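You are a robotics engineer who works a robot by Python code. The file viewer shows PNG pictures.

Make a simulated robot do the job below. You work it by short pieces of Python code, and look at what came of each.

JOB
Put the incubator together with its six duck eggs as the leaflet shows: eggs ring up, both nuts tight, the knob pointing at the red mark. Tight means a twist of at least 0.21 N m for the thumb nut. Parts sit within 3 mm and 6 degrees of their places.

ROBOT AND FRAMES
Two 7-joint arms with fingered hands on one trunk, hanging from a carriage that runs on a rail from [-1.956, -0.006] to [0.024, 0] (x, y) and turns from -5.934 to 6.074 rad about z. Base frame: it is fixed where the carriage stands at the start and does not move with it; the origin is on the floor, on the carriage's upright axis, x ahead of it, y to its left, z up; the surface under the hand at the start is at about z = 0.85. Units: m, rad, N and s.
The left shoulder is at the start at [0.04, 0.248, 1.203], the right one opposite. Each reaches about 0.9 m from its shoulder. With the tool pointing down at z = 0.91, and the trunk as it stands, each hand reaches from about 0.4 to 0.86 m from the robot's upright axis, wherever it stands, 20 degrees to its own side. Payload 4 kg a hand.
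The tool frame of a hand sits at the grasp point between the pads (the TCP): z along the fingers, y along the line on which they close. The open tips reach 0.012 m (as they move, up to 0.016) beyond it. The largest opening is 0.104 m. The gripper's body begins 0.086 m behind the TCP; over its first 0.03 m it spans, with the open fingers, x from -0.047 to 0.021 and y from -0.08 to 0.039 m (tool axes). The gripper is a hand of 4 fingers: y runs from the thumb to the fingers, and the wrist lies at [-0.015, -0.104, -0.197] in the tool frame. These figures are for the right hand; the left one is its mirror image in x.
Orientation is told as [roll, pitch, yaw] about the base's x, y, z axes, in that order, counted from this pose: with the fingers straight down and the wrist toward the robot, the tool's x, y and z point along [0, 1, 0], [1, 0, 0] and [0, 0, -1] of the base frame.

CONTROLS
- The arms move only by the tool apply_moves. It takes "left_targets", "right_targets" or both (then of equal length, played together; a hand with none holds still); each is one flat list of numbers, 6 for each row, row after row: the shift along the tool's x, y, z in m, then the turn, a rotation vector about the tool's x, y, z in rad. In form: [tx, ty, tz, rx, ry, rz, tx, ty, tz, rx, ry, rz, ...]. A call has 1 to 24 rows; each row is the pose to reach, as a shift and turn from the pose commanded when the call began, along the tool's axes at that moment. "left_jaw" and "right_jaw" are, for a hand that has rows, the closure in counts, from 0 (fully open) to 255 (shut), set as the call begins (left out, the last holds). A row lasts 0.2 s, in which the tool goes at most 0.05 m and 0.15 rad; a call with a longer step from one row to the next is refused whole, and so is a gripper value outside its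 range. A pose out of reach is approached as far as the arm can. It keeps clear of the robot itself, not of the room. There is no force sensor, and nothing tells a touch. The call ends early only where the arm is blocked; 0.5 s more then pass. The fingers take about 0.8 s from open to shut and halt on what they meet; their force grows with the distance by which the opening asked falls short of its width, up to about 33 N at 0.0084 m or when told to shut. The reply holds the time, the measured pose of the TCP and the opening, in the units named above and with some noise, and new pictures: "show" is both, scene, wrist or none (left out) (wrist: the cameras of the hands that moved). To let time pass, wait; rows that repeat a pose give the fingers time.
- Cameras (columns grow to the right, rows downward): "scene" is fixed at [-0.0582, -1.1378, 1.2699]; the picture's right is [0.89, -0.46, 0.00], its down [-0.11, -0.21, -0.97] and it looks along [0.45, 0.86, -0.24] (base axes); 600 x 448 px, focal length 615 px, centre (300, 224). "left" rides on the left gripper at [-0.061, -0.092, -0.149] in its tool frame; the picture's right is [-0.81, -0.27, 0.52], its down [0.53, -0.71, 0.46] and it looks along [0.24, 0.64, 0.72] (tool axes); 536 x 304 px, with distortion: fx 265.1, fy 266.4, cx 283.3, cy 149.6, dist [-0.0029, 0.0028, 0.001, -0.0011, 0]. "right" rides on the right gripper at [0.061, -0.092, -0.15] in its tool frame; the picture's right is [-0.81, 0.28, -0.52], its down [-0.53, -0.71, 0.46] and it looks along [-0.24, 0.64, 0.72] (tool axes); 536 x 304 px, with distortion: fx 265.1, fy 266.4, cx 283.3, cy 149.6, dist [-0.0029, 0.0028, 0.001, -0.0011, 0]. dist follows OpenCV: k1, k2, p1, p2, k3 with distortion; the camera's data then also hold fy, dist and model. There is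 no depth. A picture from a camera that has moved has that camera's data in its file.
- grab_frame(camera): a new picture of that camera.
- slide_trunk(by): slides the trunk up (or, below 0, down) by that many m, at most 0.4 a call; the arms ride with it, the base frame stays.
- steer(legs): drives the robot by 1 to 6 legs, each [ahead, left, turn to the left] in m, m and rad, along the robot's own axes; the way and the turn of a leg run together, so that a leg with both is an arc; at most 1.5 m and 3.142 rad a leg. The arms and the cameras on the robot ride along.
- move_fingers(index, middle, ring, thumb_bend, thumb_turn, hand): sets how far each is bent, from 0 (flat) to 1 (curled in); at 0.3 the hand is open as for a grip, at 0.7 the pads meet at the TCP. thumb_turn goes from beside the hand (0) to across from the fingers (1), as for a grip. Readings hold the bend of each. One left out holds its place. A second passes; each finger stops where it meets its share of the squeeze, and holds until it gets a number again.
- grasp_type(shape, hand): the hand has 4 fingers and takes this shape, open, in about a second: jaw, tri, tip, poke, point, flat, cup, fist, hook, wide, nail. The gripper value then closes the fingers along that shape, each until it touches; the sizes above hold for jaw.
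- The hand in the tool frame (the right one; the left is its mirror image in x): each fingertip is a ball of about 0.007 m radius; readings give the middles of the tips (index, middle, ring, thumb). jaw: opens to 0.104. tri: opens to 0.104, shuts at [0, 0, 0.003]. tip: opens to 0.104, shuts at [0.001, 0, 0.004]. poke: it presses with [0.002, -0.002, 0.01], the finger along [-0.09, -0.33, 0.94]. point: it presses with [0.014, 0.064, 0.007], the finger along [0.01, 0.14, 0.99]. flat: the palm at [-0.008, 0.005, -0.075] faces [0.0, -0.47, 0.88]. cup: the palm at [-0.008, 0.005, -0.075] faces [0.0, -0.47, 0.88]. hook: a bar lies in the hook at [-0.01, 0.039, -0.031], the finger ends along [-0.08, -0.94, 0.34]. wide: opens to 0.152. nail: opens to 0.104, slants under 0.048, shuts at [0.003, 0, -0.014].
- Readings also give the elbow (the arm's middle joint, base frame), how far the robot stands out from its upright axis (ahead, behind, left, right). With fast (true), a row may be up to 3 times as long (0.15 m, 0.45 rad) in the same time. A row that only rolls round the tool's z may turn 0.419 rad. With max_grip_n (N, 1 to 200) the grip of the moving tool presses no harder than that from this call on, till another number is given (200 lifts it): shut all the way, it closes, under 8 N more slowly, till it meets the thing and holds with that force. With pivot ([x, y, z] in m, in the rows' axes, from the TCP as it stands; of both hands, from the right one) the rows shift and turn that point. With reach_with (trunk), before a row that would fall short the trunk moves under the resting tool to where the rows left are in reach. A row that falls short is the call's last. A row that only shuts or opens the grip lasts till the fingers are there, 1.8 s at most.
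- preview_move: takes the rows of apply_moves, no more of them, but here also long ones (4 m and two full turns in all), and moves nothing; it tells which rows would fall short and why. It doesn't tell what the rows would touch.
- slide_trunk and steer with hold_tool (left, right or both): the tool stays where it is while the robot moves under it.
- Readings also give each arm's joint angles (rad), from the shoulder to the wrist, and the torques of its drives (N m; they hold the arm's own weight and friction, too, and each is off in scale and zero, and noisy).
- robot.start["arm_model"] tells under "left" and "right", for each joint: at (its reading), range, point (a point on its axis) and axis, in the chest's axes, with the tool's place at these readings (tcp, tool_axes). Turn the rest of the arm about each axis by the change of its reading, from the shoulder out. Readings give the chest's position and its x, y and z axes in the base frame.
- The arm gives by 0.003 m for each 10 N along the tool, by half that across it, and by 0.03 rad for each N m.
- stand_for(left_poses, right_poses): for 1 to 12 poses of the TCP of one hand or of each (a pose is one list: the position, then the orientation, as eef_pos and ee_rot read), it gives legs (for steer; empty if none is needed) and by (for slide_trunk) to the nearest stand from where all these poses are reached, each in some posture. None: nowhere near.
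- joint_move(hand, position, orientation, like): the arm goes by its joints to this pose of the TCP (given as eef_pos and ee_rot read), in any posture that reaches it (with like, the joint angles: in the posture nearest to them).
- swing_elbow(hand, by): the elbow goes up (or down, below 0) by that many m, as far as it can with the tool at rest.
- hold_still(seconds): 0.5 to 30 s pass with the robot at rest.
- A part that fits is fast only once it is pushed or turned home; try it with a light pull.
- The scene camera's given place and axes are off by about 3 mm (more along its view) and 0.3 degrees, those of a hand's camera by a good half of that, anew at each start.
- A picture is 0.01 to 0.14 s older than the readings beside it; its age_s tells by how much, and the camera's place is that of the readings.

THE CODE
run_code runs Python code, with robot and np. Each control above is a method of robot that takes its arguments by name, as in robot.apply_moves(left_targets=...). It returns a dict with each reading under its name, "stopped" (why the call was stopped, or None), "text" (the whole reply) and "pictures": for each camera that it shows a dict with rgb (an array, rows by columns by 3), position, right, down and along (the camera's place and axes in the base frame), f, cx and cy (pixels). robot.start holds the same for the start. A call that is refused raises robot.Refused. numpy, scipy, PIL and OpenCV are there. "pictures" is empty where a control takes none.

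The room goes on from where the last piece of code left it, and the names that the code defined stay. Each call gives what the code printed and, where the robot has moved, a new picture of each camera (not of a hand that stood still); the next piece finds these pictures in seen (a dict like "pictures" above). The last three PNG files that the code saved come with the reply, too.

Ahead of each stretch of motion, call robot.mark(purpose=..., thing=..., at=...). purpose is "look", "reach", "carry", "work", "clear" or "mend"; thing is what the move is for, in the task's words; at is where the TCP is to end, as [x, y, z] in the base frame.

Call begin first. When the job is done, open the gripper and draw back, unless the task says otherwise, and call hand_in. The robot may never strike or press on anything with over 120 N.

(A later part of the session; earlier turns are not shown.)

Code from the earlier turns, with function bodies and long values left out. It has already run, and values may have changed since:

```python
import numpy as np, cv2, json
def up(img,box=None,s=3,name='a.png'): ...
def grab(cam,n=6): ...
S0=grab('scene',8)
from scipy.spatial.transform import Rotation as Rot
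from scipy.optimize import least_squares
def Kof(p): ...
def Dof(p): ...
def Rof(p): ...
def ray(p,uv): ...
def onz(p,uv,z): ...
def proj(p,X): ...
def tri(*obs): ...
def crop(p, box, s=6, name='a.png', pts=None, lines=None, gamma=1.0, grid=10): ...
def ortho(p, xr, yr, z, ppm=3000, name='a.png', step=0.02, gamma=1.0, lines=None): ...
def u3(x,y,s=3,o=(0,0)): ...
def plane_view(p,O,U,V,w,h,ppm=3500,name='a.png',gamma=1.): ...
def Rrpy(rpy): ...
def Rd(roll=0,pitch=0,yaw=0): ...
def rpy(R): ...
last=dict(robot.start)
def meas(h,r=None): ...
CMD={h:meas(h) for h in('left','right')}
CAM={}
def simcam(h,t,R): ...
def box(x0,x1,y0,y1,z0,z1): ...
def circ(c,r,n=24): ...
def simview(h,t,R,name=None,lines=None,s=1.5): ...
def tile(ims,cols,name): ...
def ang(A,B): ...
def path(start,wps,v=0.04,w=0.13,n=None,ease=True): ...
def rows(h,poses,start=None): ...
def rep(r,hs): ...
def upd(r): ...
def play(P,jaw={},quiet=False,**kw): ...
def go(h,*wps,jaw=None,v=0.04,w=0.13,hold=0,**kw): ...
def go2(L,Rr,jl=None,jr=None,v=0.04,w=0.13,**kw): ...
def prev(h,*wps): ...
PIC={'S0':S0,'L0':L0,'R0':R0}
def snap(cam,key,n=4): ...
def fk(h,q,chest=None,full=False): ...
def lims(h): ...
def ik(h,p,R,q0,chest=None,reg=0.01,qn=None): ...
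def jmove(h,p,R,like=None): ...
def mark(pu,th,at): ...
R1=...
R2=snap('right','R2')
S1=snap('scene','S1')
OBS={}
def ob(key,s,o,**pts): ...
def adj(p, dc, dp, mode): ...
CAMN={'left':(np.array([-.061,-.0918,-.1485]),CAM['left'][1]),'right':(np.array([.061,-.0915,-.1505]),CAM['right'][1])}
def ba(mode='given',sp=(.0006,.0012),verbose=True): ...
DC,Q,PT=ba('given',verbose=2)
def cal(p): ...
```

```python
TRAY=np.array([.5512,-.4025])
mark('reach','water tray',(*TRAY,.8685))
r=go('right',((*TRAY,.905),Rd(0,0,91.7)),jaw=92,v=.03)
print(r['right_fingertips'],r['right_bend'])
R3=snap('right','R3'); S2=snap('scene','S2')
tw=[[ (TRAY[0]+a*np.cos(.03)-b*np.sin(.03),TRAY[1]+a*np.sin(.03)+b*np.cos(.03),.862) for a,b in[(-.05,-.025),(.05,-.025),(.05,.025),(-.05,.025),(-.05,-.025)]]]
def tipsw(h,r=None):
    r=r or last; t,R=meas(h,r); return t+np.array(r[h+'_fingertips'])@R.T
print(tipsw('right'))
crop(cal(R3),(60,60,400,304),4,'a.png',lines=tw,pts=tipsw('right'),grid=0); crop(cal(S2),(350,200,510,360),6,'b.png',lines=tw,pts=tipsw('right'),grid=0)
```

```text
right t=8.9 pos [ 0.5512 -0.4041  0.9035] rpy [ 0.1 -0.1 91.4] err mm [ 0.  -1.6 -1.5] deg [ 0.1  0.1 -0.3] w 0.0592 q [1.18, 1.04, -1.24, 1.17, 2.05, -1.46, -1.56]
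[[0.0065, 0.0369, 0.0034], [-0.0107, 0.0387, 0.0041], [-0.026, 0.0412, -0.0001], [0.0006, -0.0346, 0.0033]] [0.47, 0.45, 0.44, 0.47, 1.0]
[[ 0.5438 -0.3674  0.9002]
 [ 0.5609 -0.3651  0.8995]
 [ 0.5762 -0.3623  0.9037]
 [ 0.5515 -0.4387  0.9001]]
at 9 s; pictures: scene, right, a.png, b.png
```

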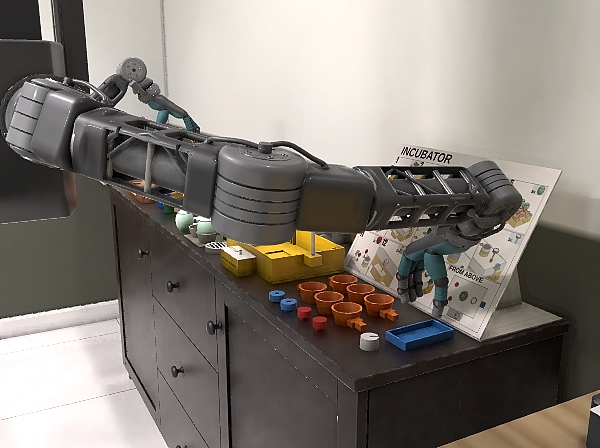

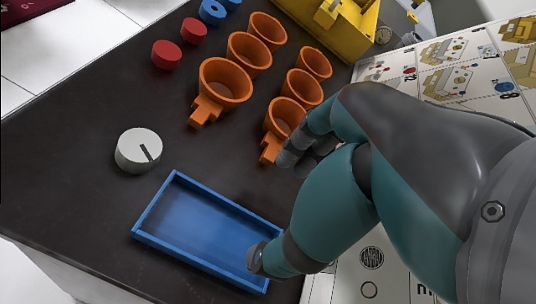

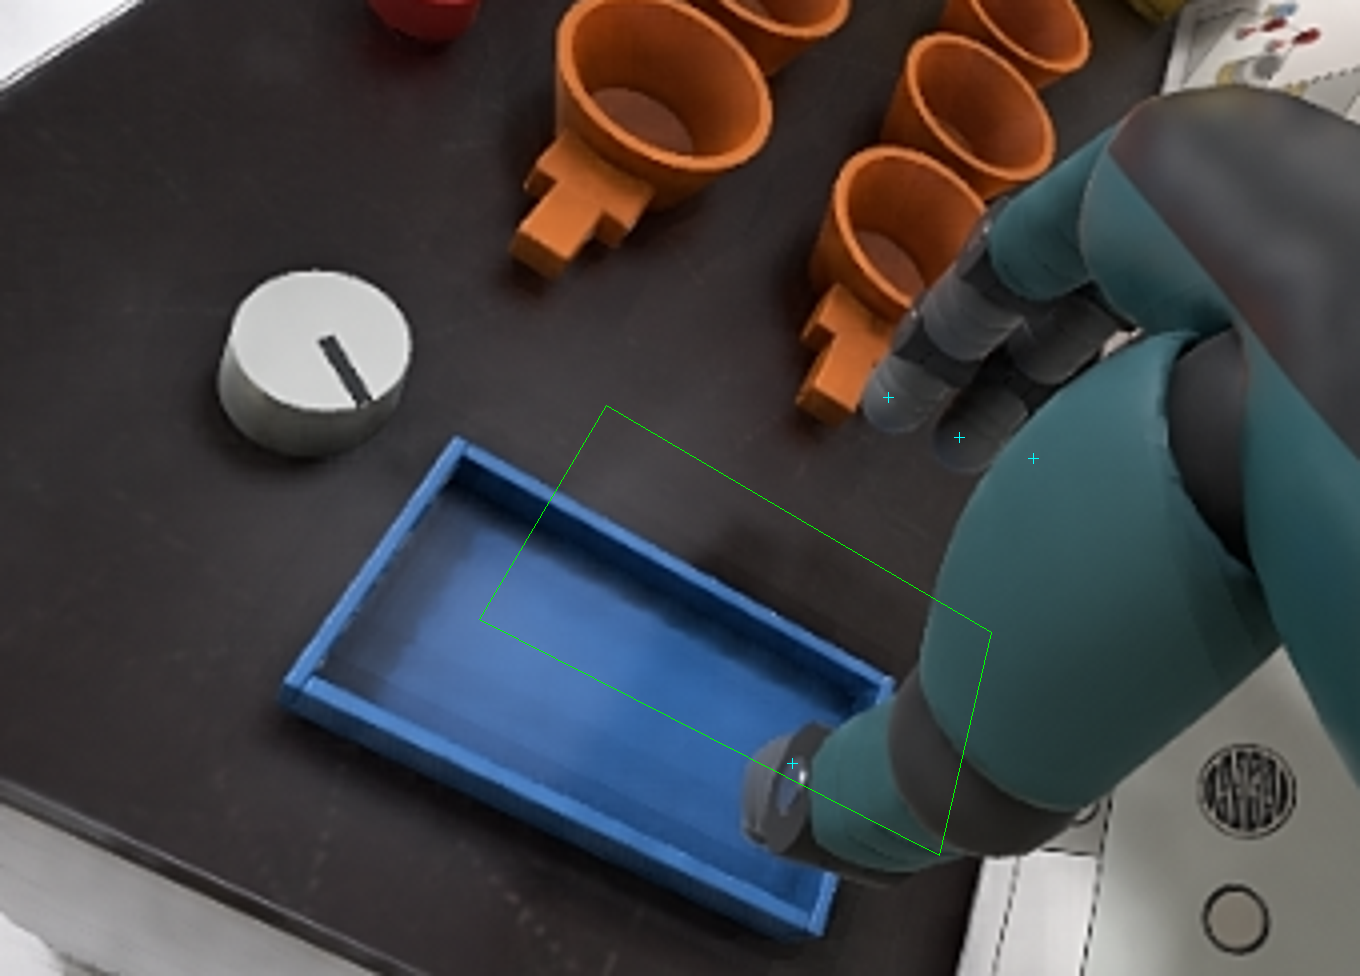

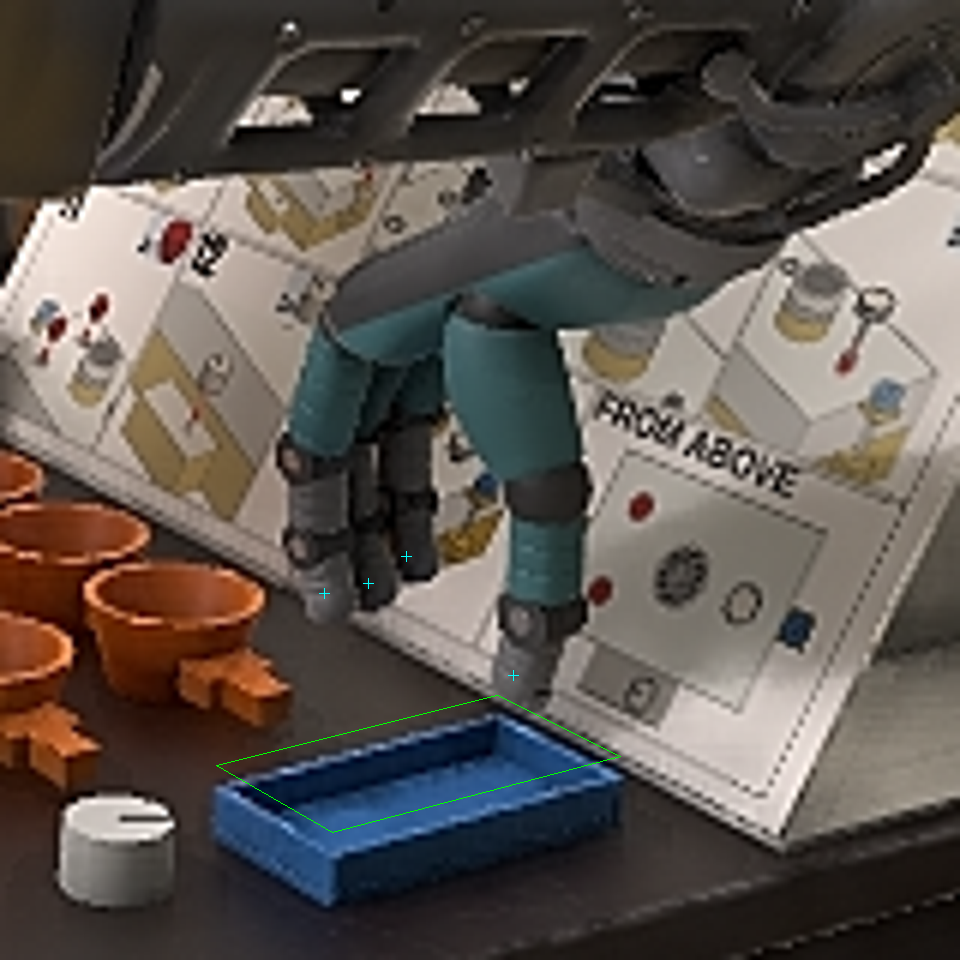

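```python
q=cal(R3)
c=np.array([onz(q,u3(x,y,4,(60,60)),.862) for x,y in[(458,435),(282,684),(825,925),(893,679)]]); print(c,c.mean(0))
q=cal(S2); c2=np.array([onz(q,u3(x,y,6,(350,200)),.862) for x,y in[(213,795),(333,857),(622,783),(500,714)]]); print(c2)
d=np.abs(S2['rgb'].astype(int)-S0['rgb']).sum(2); d1=np.abs(S1['rgb'].astype(int)-S0['rgb']).sum(2)
tile([crop(S1,(160,170,500,370),4,None,grid=0),crop(S2,(160,170,500,370),4,None,grid=0)],1,'a.png')
```

```text
[[ 0.4806 -0.4013  0.862 ]
 [ 0.4818 -0.4521  0.862 ]
 [ 0.5828 -0.4468  0.862 ]
 [ 0.5806 -0.3985  0.862 ]] [ 0.5315 -0.4247  0.862 ]
[[ 0.4883 -0.3946  0.862 ]
 [ 0.4931 -0.4408  0.862 ]
 [ 0.5904 -0.4397  0.862 ]
 [ 0.5922 -0.387   0.862 ]]
at 9 s; pictures: a.png
```

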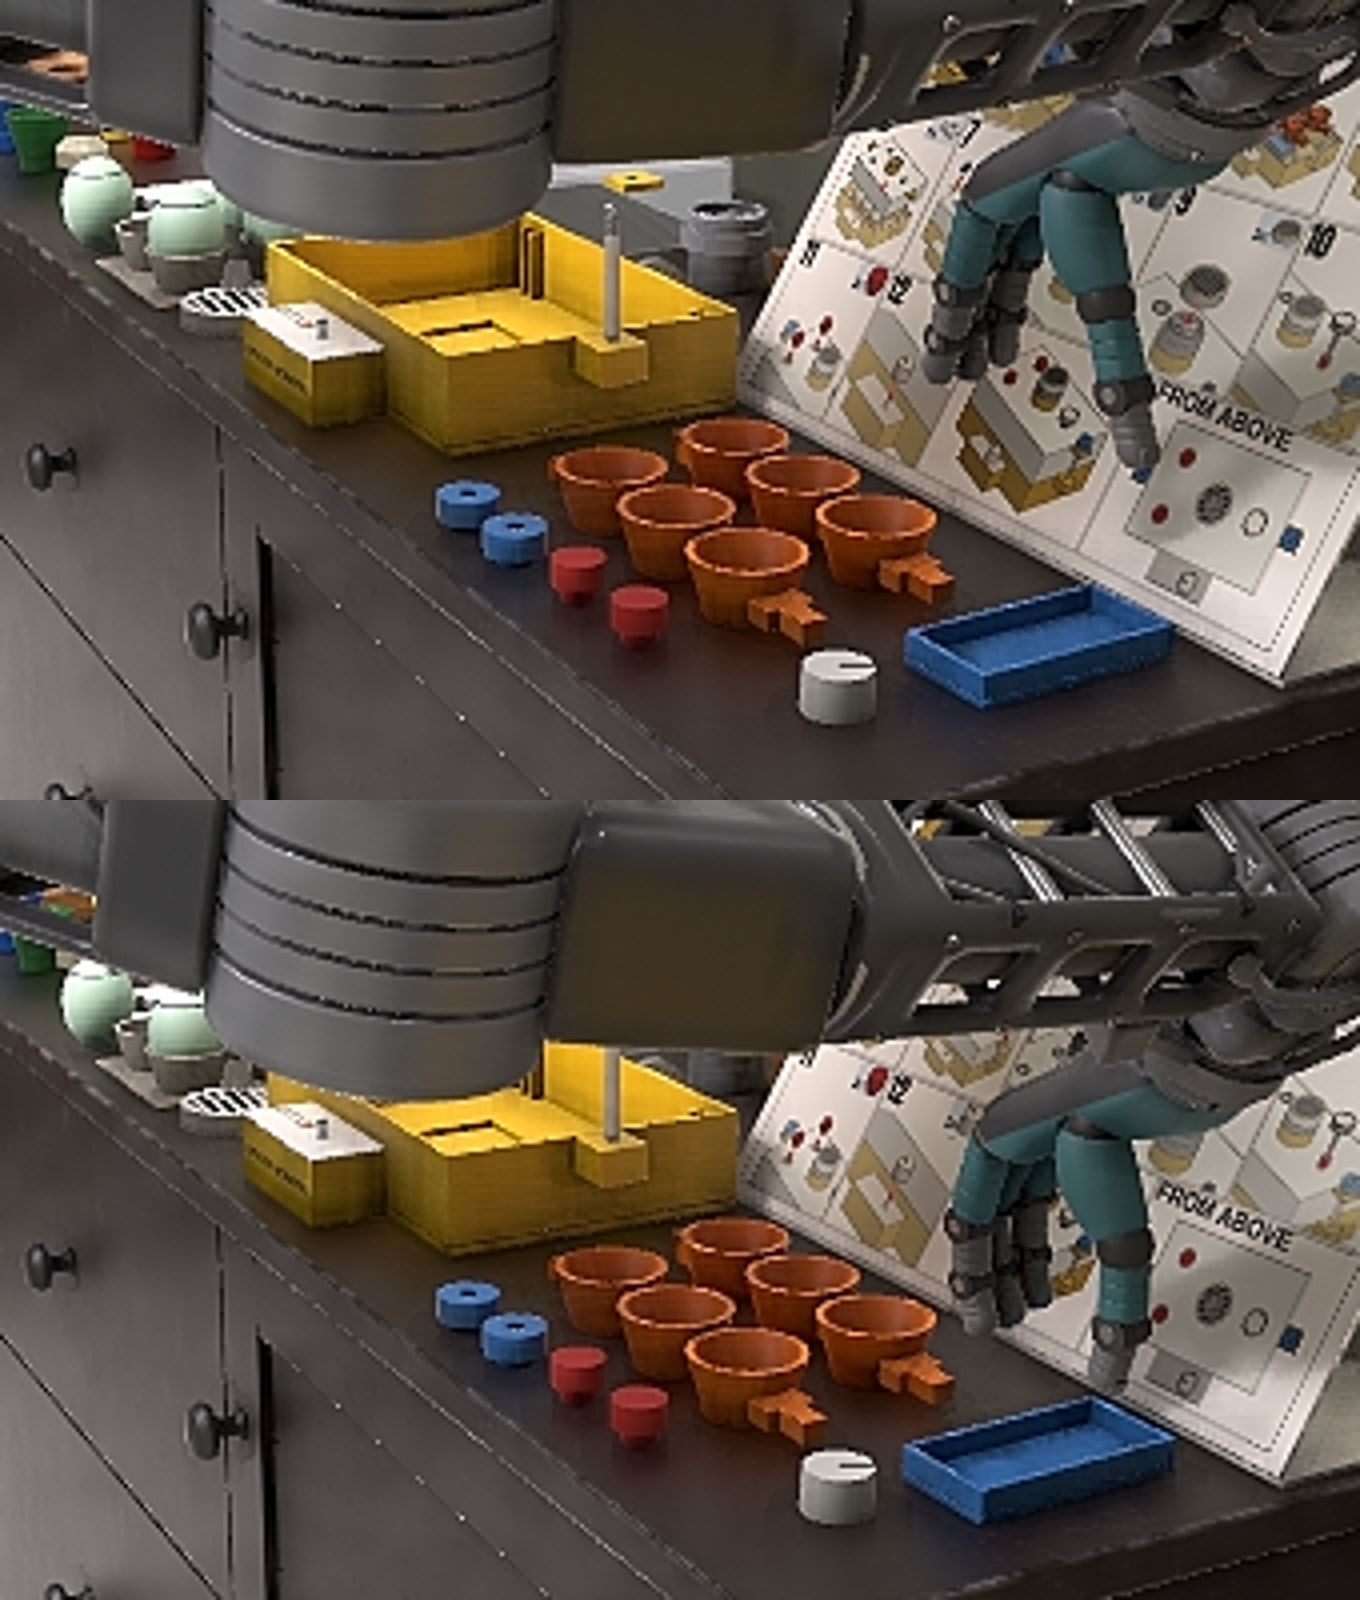

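```python
R3b=snap('right','R3b'); S2b=snap('scene','S2b')
print(np.abs(R3b['rgb'].astype(int)-R3['rgb']).mean(),np.abs(S2b['rgb'].astype(int)-S2['rgb']).mean(),R3b['position'],R3['position'])
for a,b in zip([(458,435),(282,684),(825,925),(893,679)],[(213,795),(333,857),(622,783),(500,714)]):
    print(tri((cal(R3),u3(*a,4,(60,60))),(cal(S2),u3(*b,6,(350,200)))))
tile([crop(S0,(375,305,465,360),14,None),crop(S2b,(375,305,465,360),14,None)],1,'a.png')
crop(cal(R3b),(60,0,400,304),4,'b.png',pts=[PT[n] for n in('knob','a1','a2','a3','a4','c13','c23','plug2','plug1')],grid=0)
```

```text
1.7520947892118355 0.4301612103174603 [ 0.4927 -0.4982  1.055 ] [ 0.4927 -0.4982  1.055 ]
(array([ 0.4811, -0.4042,  0.8674]), [[0.0, 0.3], [-0.1, -0.1]])
(array([ 0.4824, -0.4541,  0.8698]), [[0.1, 0.3], [-0.1, -0.0]])
(array([ 0.5811, -0.4486,  0.8673]), [[0.6, 1.1], [-0.5, 0.1]])
(array([ 0.5769, -0.4037,  0.8713]), [[0.4, 0.8], [-0.4, -0.0]])
at 9 s; pictures: a.png, b.png
```

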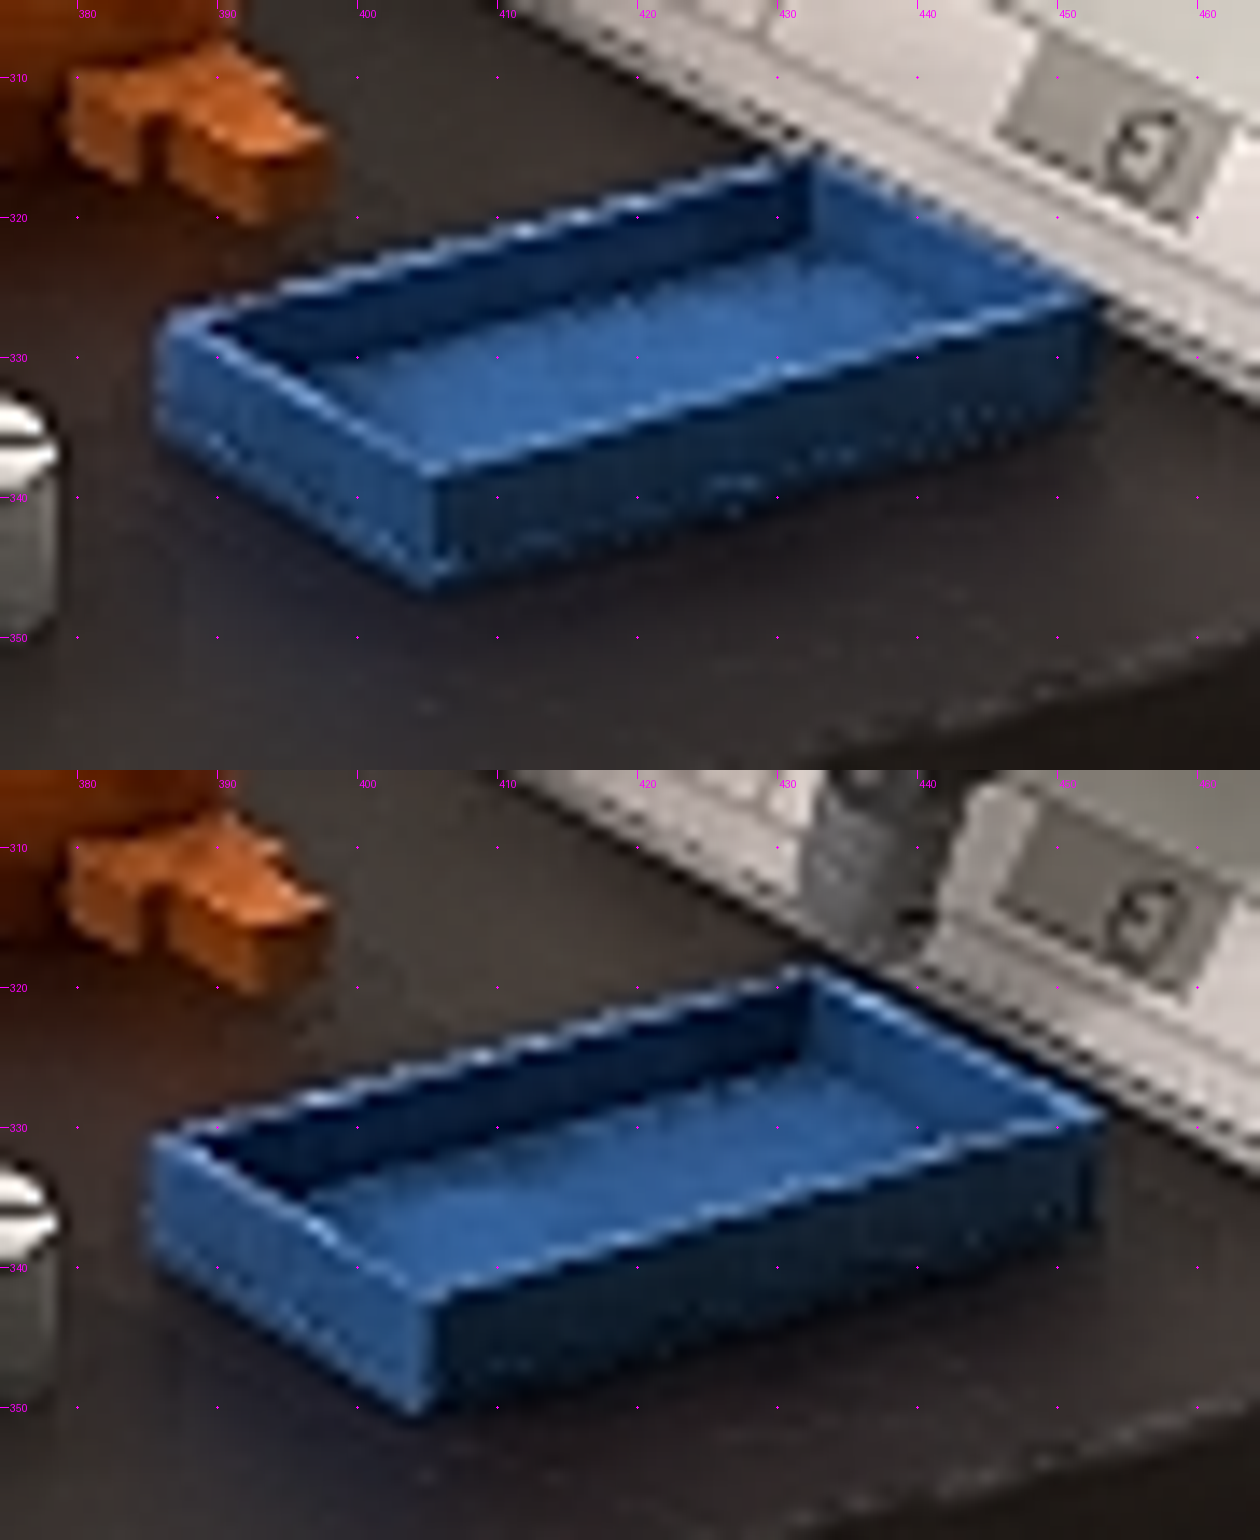

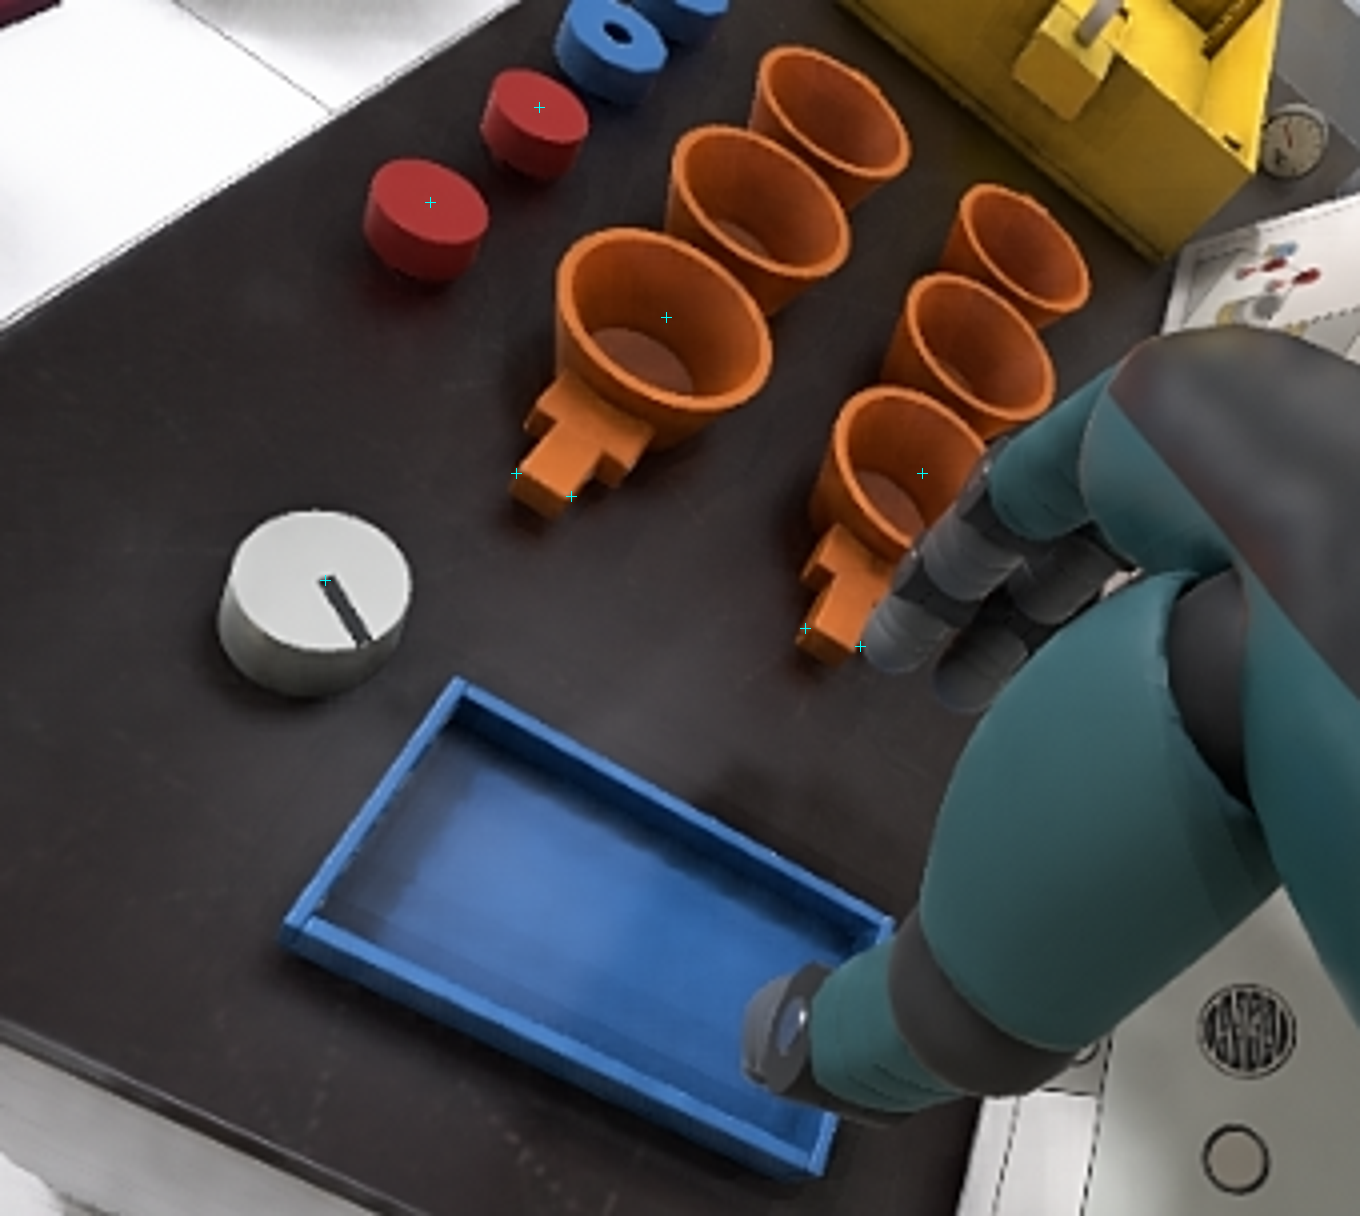

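```python
r=robot.hold_still(seconds=1.0); upd(r); rep(r,['right'])
R3c=snap('right','R3c'); S2c=snap('scene','S2c')
tile([crop(S2b,(375,305,465,360),14,None),crop(S2c,(375,305,465,360),14,None)],1,'a.png')
crop(cal(R3c),(60,60,400,304),4,'b.png',grid=0)
```

```text
right t=10.0 pos [ 0.5506 -0.4041  0.9058] rpy [-0.1 -0.1 91.4] err mm [-0.6 -1.6  0.8] deg [ 0.1 -0.1 -0.3] w 0.0682 q [1.18, 1.04, -1.24, 1.17, 2.05, -1.46, -1.56]
at 10 s; pictures: scene, a.png, b.png
```

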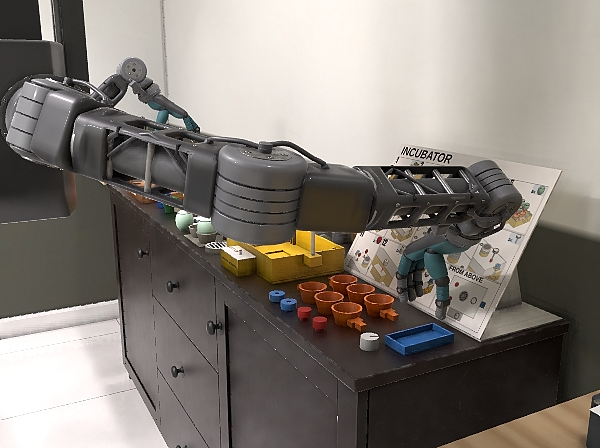

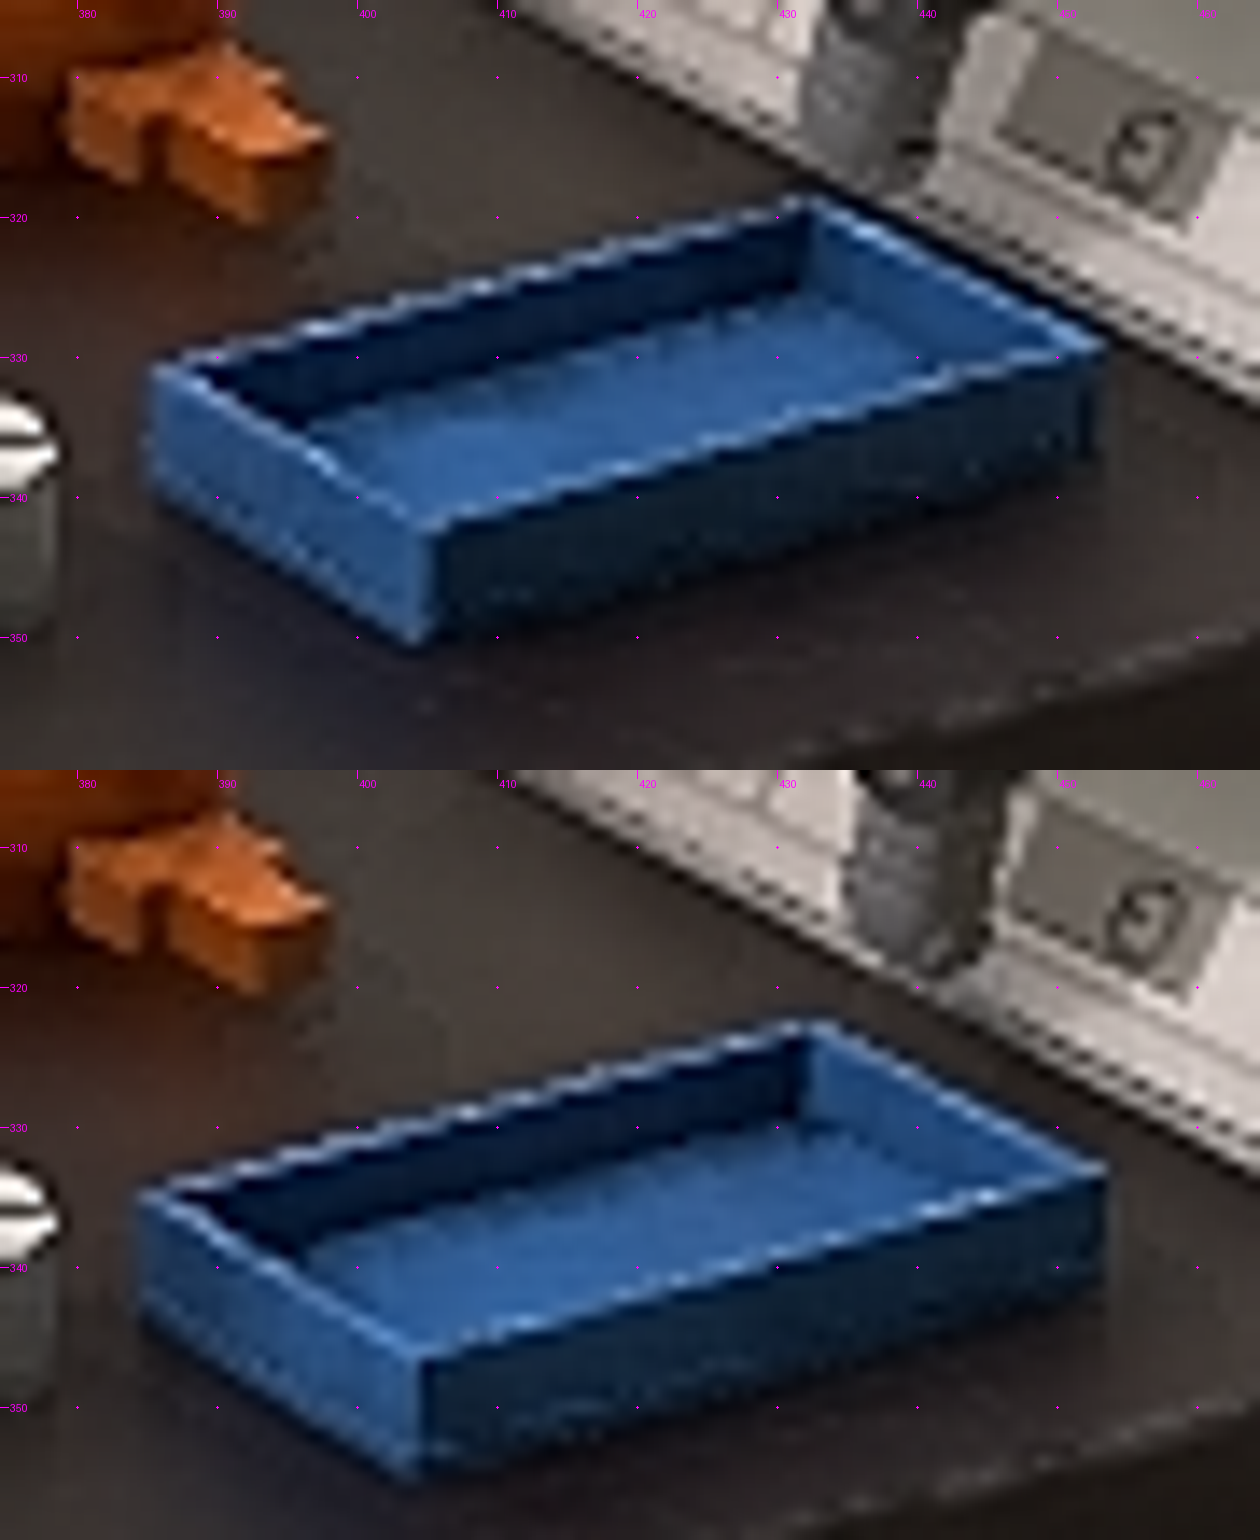

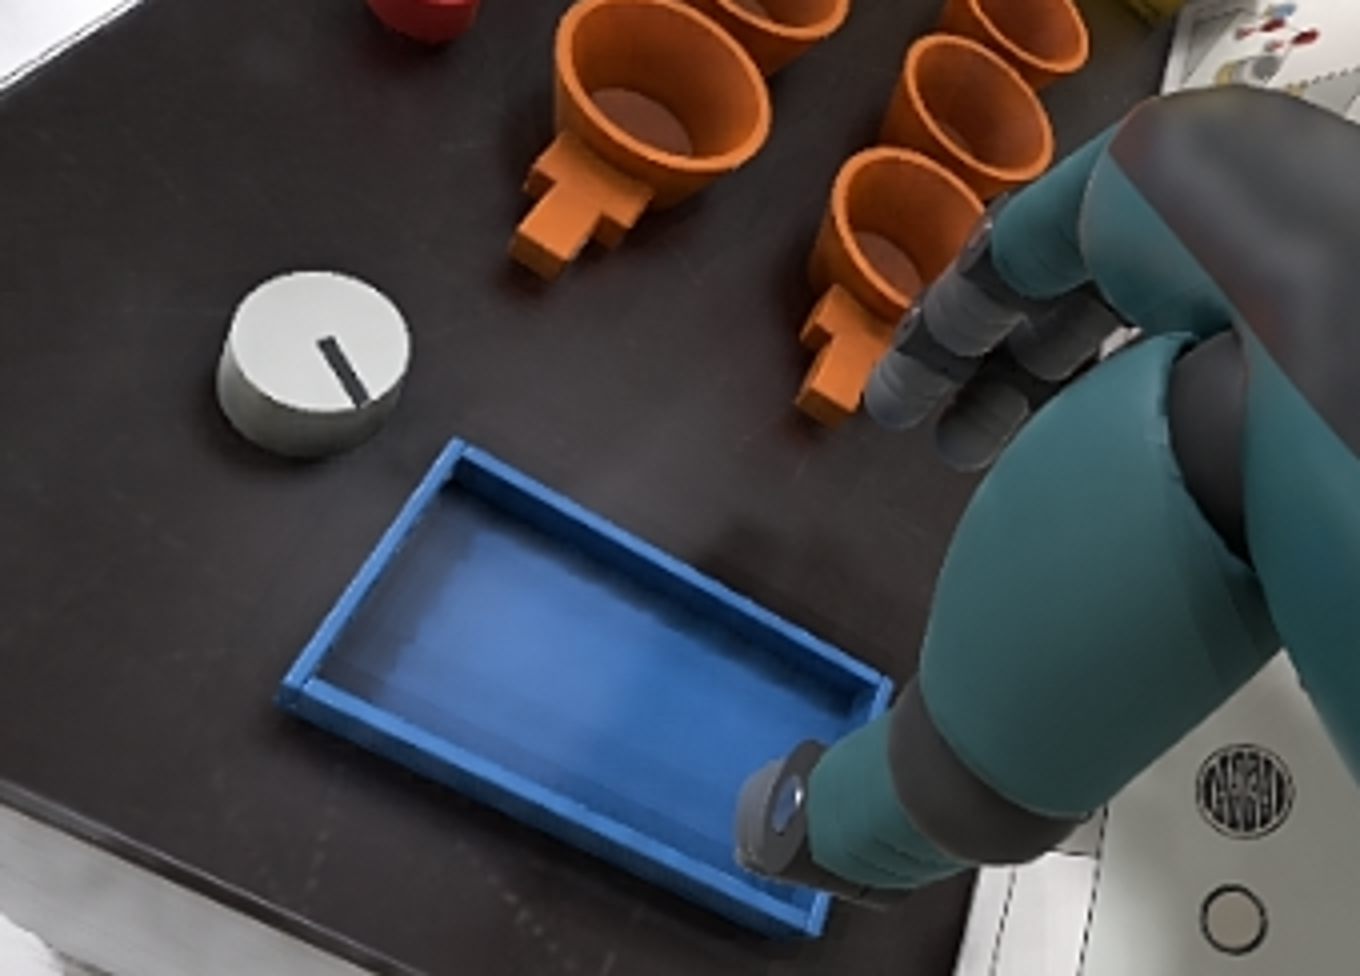

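```python
print(R3c['position'],R3['position'],R3c['along'],R3['along'])
cs=np.array([tri((cal(R3c),u3(*a,4,(60,60))),(cal(S2c),u3(b[0],b[1]-770,14,(375,305))))[0] for a,b in zip([(456,435),(279,684),(823,924),(892,679)],[(137,1193),(420,1362),(1108,1167),(818,1020)])]); print(cs)
c=np.array([onz(cal(R3c),u3(x,y,4,(60,60)),.862) for x,y in[(456,435),(279,684),(823,924),(892,679)]]); print(c,c.mean(0))
TRAY=c.mean(0)[:2]; d=(c[2]+c[3]-c[0]-c[1]); ty=np.degrees(np.arctan2(d[1],d[0])); print(ty)
mark('reach','water tray',(*TRAY,.865))
r=go('right',((*TRAY,.888),Rd(0,0,90+ty)),((*TRAY,.865),Rd(0,0,90+ty)),v=.018)
print(tipsw('right'))
def grip(h,jaw,n=None,rows_=1):
    kw={} if n is None else {'max_grip_n':n}
    r=play({h:[CMD[h]]*rows_},{h:jaw},**kw); print('tips',r[h+'_fingertips'],r[h+'_bend']); return r
R4=snap('right','R4',1); crop(R4,(60,60,400,304),3,'a.png',grid=0)
```

```text
[ 0.4926 -0.4981  1.0553] [ 0.4927 -0.4982  1.055 ] [ 0.2276  0.6537 -0.7218] [ 0.2271  0.6539 -0.7218]
[[ 0.4808 -0.4021  0.8622]
 [ 0.4821 -0.4528  0.8623]
 [ 0.5838 -0.4469  0.8611]
 [ 0.5814 -0.3988  0.8617]]
[[ 0.4803 -0.4013  0.862 ]
 [ 0.4815 -0.4522  0.862 ]
 [ 0.5826 -0.4466  0.862 ]
 [ 0.5805 -0.3984  0.862 ]] [ 0.5312 -0.4246  0.862 ]
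2.4120854414113877
right t=11.4 pos [ 0.5308 -0.4248  0.8659] rpy [ 0.  -0.2 92.4] err mm [-0.4 -0.2  0.9] deg [0.2 0.  0. ] w 0.0682 q [1.09, 1.08, -1.23, 1.17, 2.06, -1.42, -1.66]
[[ 0.523  -0.3851  0.8624]
 [ 0.5402 -0.384   0.8618]
 [ 0.555  -0.3825  0.8662]
 [ 0.5322 -0.4661  0.8626]]
at 11 s; pictures: scene, right, a.png
```

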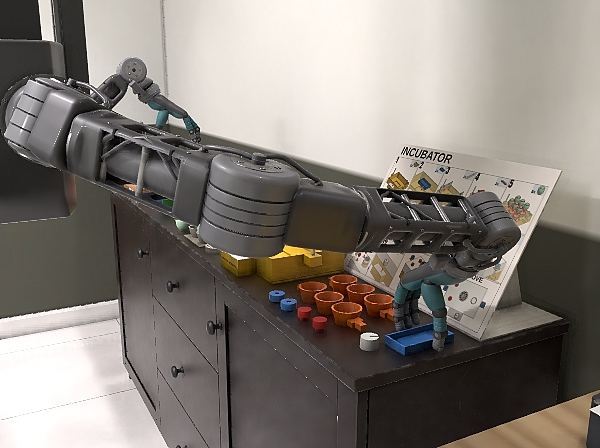

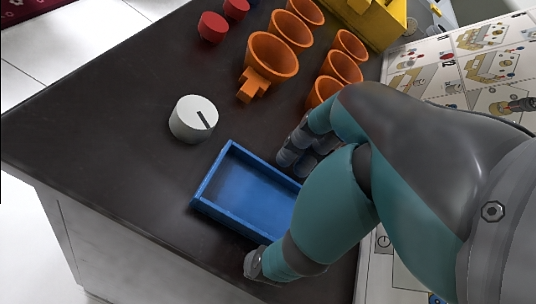

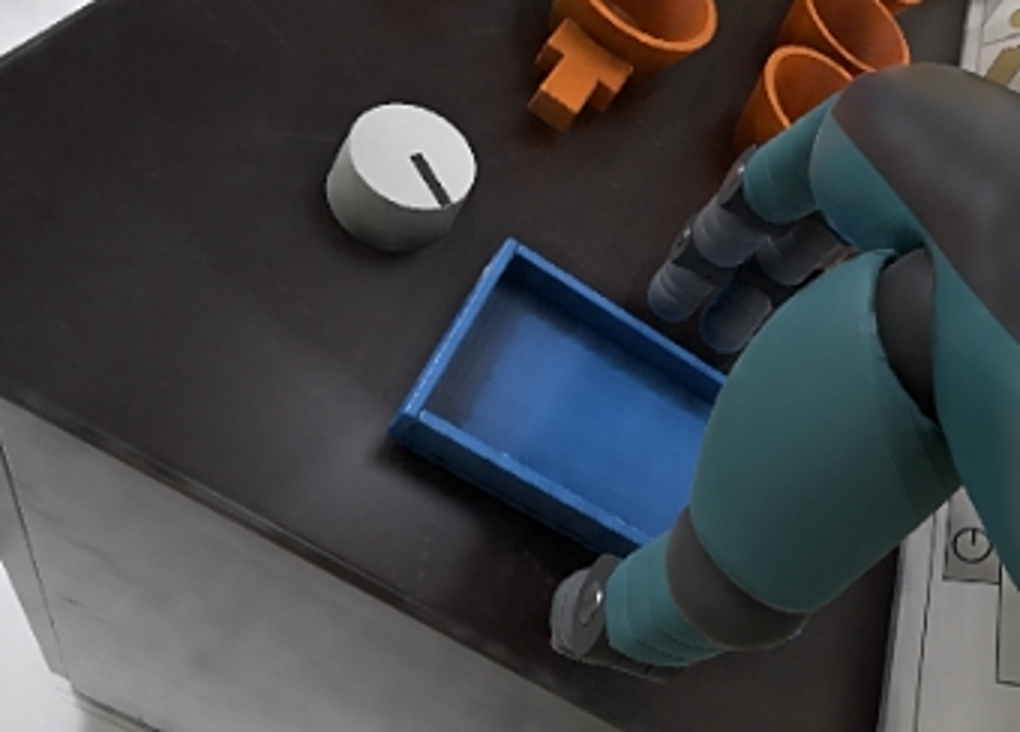

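```python
go('right',((*TRAY,.861),None))
r=grip('right',255,10)
mark('carry','water tray',(.5235,.0513,.90))
r=go('right',((*TRAY,.91),None),v=.025,hold=1)
print(r['right_fingertips'])
R5=snap('right','R5',2); S3=snap('scene','S3',2)
crop(R5,(130,100,340,290),6,'a.png'); crop(S3,(370,260,480,350),10,'b.png')
```

```text
right t=11.9 pos [ 0.5296 -0.4255  0.8623] rpy [ 0.  -0.2 92.5] err mm [-1.6 -0.9  1.3] deg [0.2 0.  0.1] w 0.0681 q [1.09, 1.08, -1.23, 1.16, 2.06, -1.42, -1.66]
right t=13.0 pos [ 0.5297 -0.4255  0.8626] rpy [ 0.  -0.2 92.5] err mm [-1.5 -0.9  1.6] deg [0.2 0.  0.1] w 0.0464 q [1.09, 1.08, -1.23, 1.16, 2.06, -1.42, -1.66]
tips [[0.0058, 0.0277, 0.0041], [-0.0109, 0.0283, 0.004], [-0.0277, 0.0273, 0.0002], [-0.0001, -0.0338, 0.0029]] [0.53, 0.54, 0.55, 0.51, 1.0]
right t=14.1 pos [ 0.5295 -0.4252  0.9084] rpy [ 0.  -0.2 92.4] err mm [-1.7 -0.6 -1.6] deg [0.2 0.  0. ] w 0.0433 q [1.16, 1.11, -1.23, 1.22, 2.06, -1.48, -1.6]
[[0.0058, 0.0277, 0.0041], [-0.0109, 0.0283, 0.004], [-0.0277, 0.0273, 0.0002], [0.0004, -0.0325, 0.0034]]
at 14 s; pictures: scene, right, a.png, b.png
```

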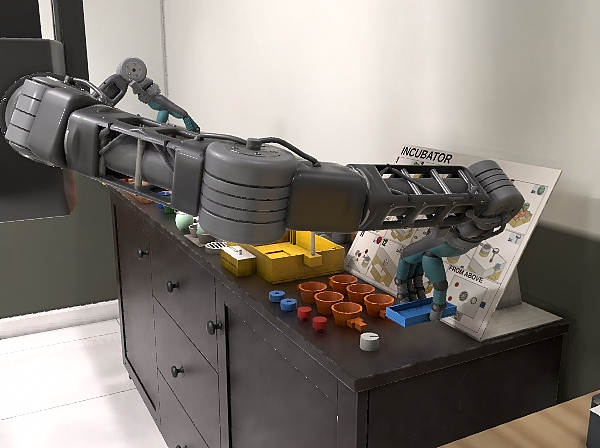

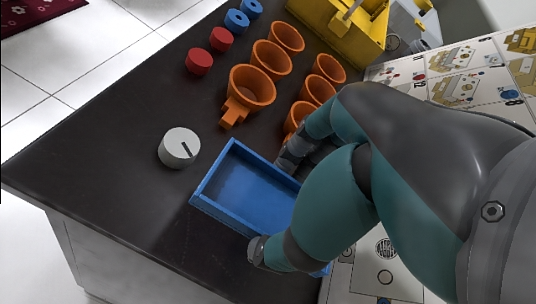

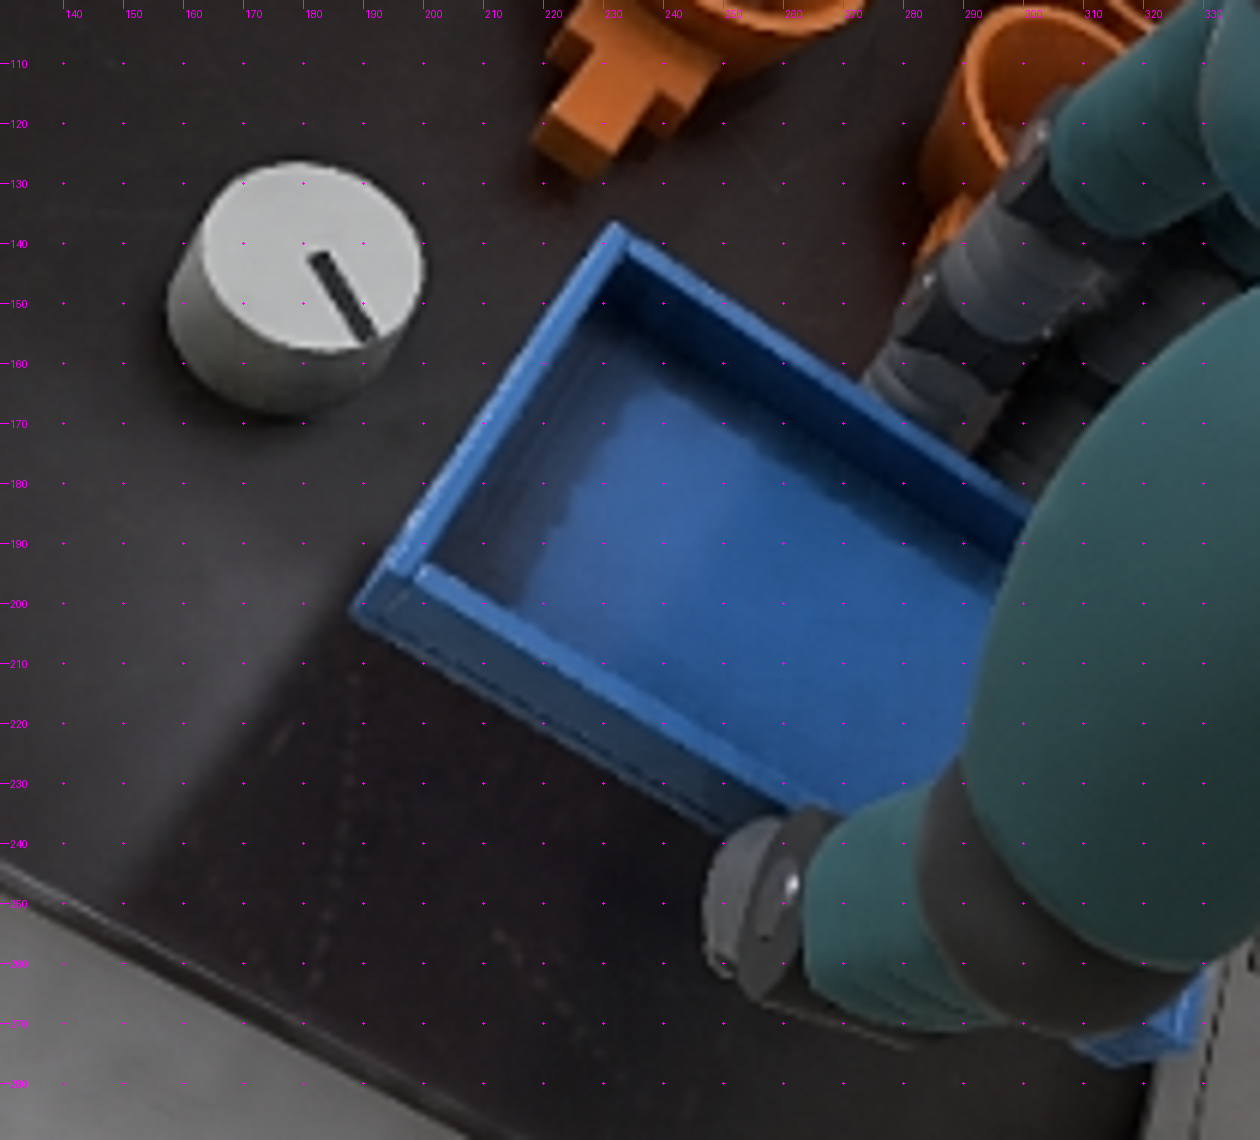

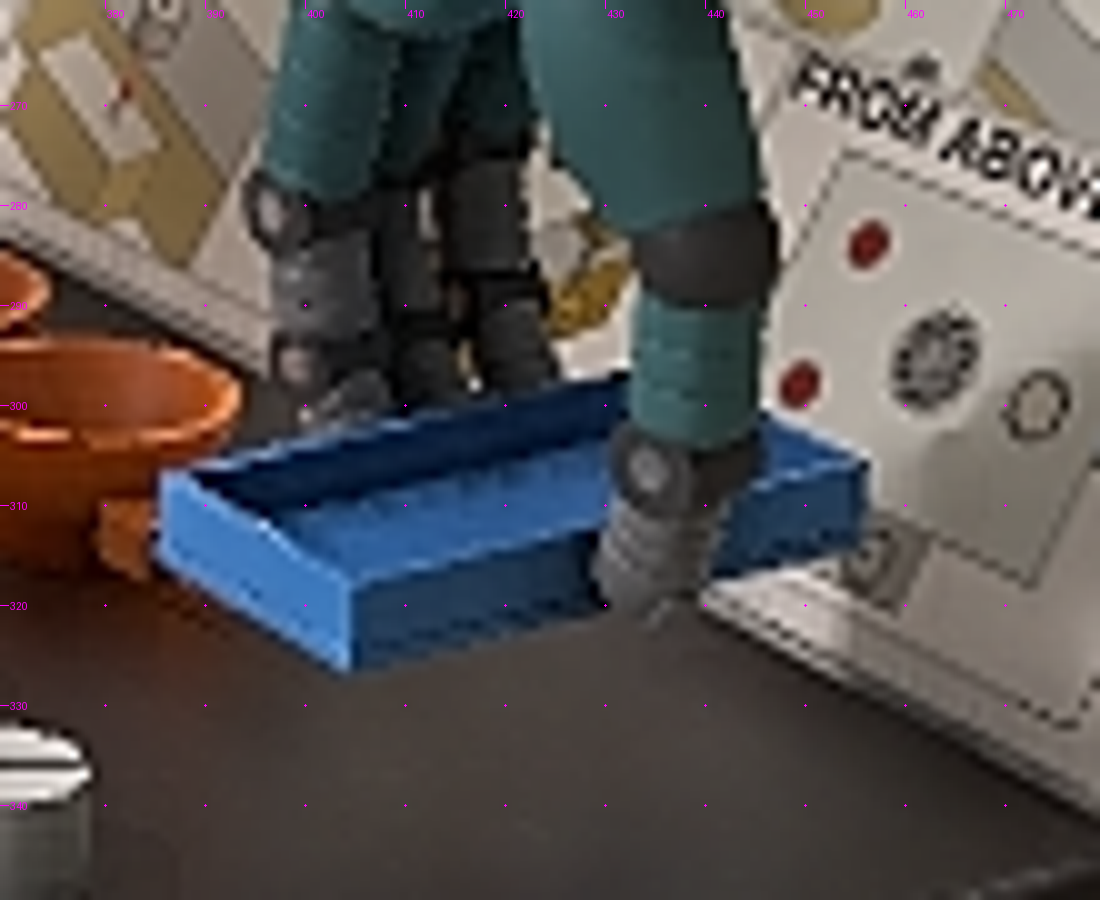

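```python
def toolof(p):
    c,M=CAMN[p['cam']]; pos=np.array(p['position']); R=Rof(p).T@M; return pos-R@c,R
for k in('R0','R1','R2','R3c','R4','R5','L0','L1'):
    t,R=toolof(PIC[k]); t2,R2_=PIC[k]['tcp']; c=PIC[k].get('cmd',PIC[k]['tcp'])
    print(k,'vs reading',(R.T@(t-t2)*1000).round(1),np.degrees(Rot.from_matrix(R2_.T@R).as_rotvec()).round(2),'vs cmd',((t-c[0])*1000).round(1),np.degrees(Rot.from_matrix(R@c[1].T).as_rotvec()).round(2))
def fitpose(obs,t0,R0_,prior=(.02,.3)):
    # obs: (picture, model point, uv)
    def f(x):
        R=Rot.from_rotvec(x[3:]).as_matrix()@R0_; t=t0+x[:3]
        return np.r_[np.concatenate([(proj(p,t+R@np.array(m))-uv)/.4 for p,m,uv in obs]),x[:3]/prior[0],x[3:]/prior[1]]
    s=least_squares(f,np.zeros(6),x_scale=.01); print('res px',(s.fun[:-6]*.4).round(1))
    return t0+s.x[:3],Rot.from_rotvec(s.x[3:]).as_matrix()@R0_
def eul(R): return np.degrees(Rot.from_matrix(R).as_euler('xyz')).round(1)
a=cal(R5); s=cal(S3); hx,hy,hz=.0505,.0252,.0125
o=[(a,(-hx,hy,hz),u3(616,220,6,(130,100))),(a,(-hx,-hy,hz),u3(383,563,6,(130,100))),(a,(-hx,-hy,0),u3(347,608,6,(130,100))),(a,(hx,-hy,hz),u3(1195,1043,6,(130,100))),
(s,(-hx,hy,hz),u3(161,472,10,(370,260))),(s,(-hx,hy,0),u3(156,555,10,(370,260))),(s,(-hx,-hy,hz),u3(352,586,10,(370,260))),(s,(-hx,-hy,0),u3(350,674,10,(370,260))),(s,(hx,-hy,hz),u3(871,459,10,(370,260))),(s,(hx,-hy,0),u3(866,543,10,(370,260)))]
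t,R=fitpose(o,np.array([.53,-.425,.897]),np.eye(3)); print(t,eul(R))
tt,RT=toolof(R5); HT=(RT.T@(t-tt),RT.T@R); print(HT)
def tool_for(H,t,R):
    RT=R@H[1].T; return np.array(t)-RT@H[0],RT
Rz=lambda d:Rot.from_euler('z',d,degrees=True).as_matrix()
Rx=lambda d:Rot.from_euler('x',d,degrees=True).as_matrix()
Ry=lambda d:Rot.from_euler('y',d,degrees=True).as_matrix()
tp,TR=tool_for(HT,(.5235,.0513,.93),Rz(-89.5)); print(tp,np.degrees(rpy(TR)))
```

```text
R0 vs reading [-1.2  1.7 -2.6] [-0. -0. -0.] vs cmd [ 1.7 -1.2  2.6] [-0. -0.  0.]
R1 vs reading [ 0.9  1.4 -0.7] [-0.12 -0.06 -0.12] vs cmd [0.4 1.3 1.4] [ 0.31 -0.09  0.14]
R2 vs reading [-0.2  0.1 -0.7] [ 0.01  0.09 -0.11] vs cmd [-0.8  0.7 -0.3] [ 0.22 -0.14  0.41]
R3c vs reading [-0.6 -0.3  0.6] [-0.2   0.14  0.09] vs cmd [-0.  -1.9  0.2] [ 0.31  0.1  -0.34]
R4 vs reading [-1.5 -0.1 -0.5] [-0.05 -0.01 -0.02] vs cmd [ 1.  -0.2  1.4] [ 0.28 -0.    0.03]
R5 vs reading [-1.5  0.2 -0.4] [ 0.01 -0.01 -0.02] vs cmd [-0.3 -0.3 -1.2] [ 0.22 -0.    0.02]
L0 vs reading [-0.4  0.4 -0.1] [ 0. -0. -0.] vs cmd [ 0.4 -0.4  0.1] [-0.  0.  0.]
L1 vs reading [ 0.3 -0.1  0.9] [ 0.1   0.09 -0.08] vs cmd [ 0.5 -0.4 -1.5] [ 0.07  0.21 -0.06]
res px [-0.7  0.2  0.3  0.6  0.9  0.2 -0.5  0.9 -1.1  0.4 -0.7 -0.5 -0.6  0.1 -0.6 -1.  -0.6  0.  -0.5 -1. ]
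[ 0.5317 -0.4263  0.8967] [-0. -1. -0.]
(array([-0.0006, -0.0015,  0.0121]), array([[-0.9989, -0.0428,  0.0169],
       [-0.0427,  0.9991,  0.0053],
       [-0.0171,  0.0045, -0.9998]]))
[0.5249 0.0518 0.9421] [ 0.9666 -0.3023  2.9476]
at 14 s; pictures: none, as the robot has not moved
```

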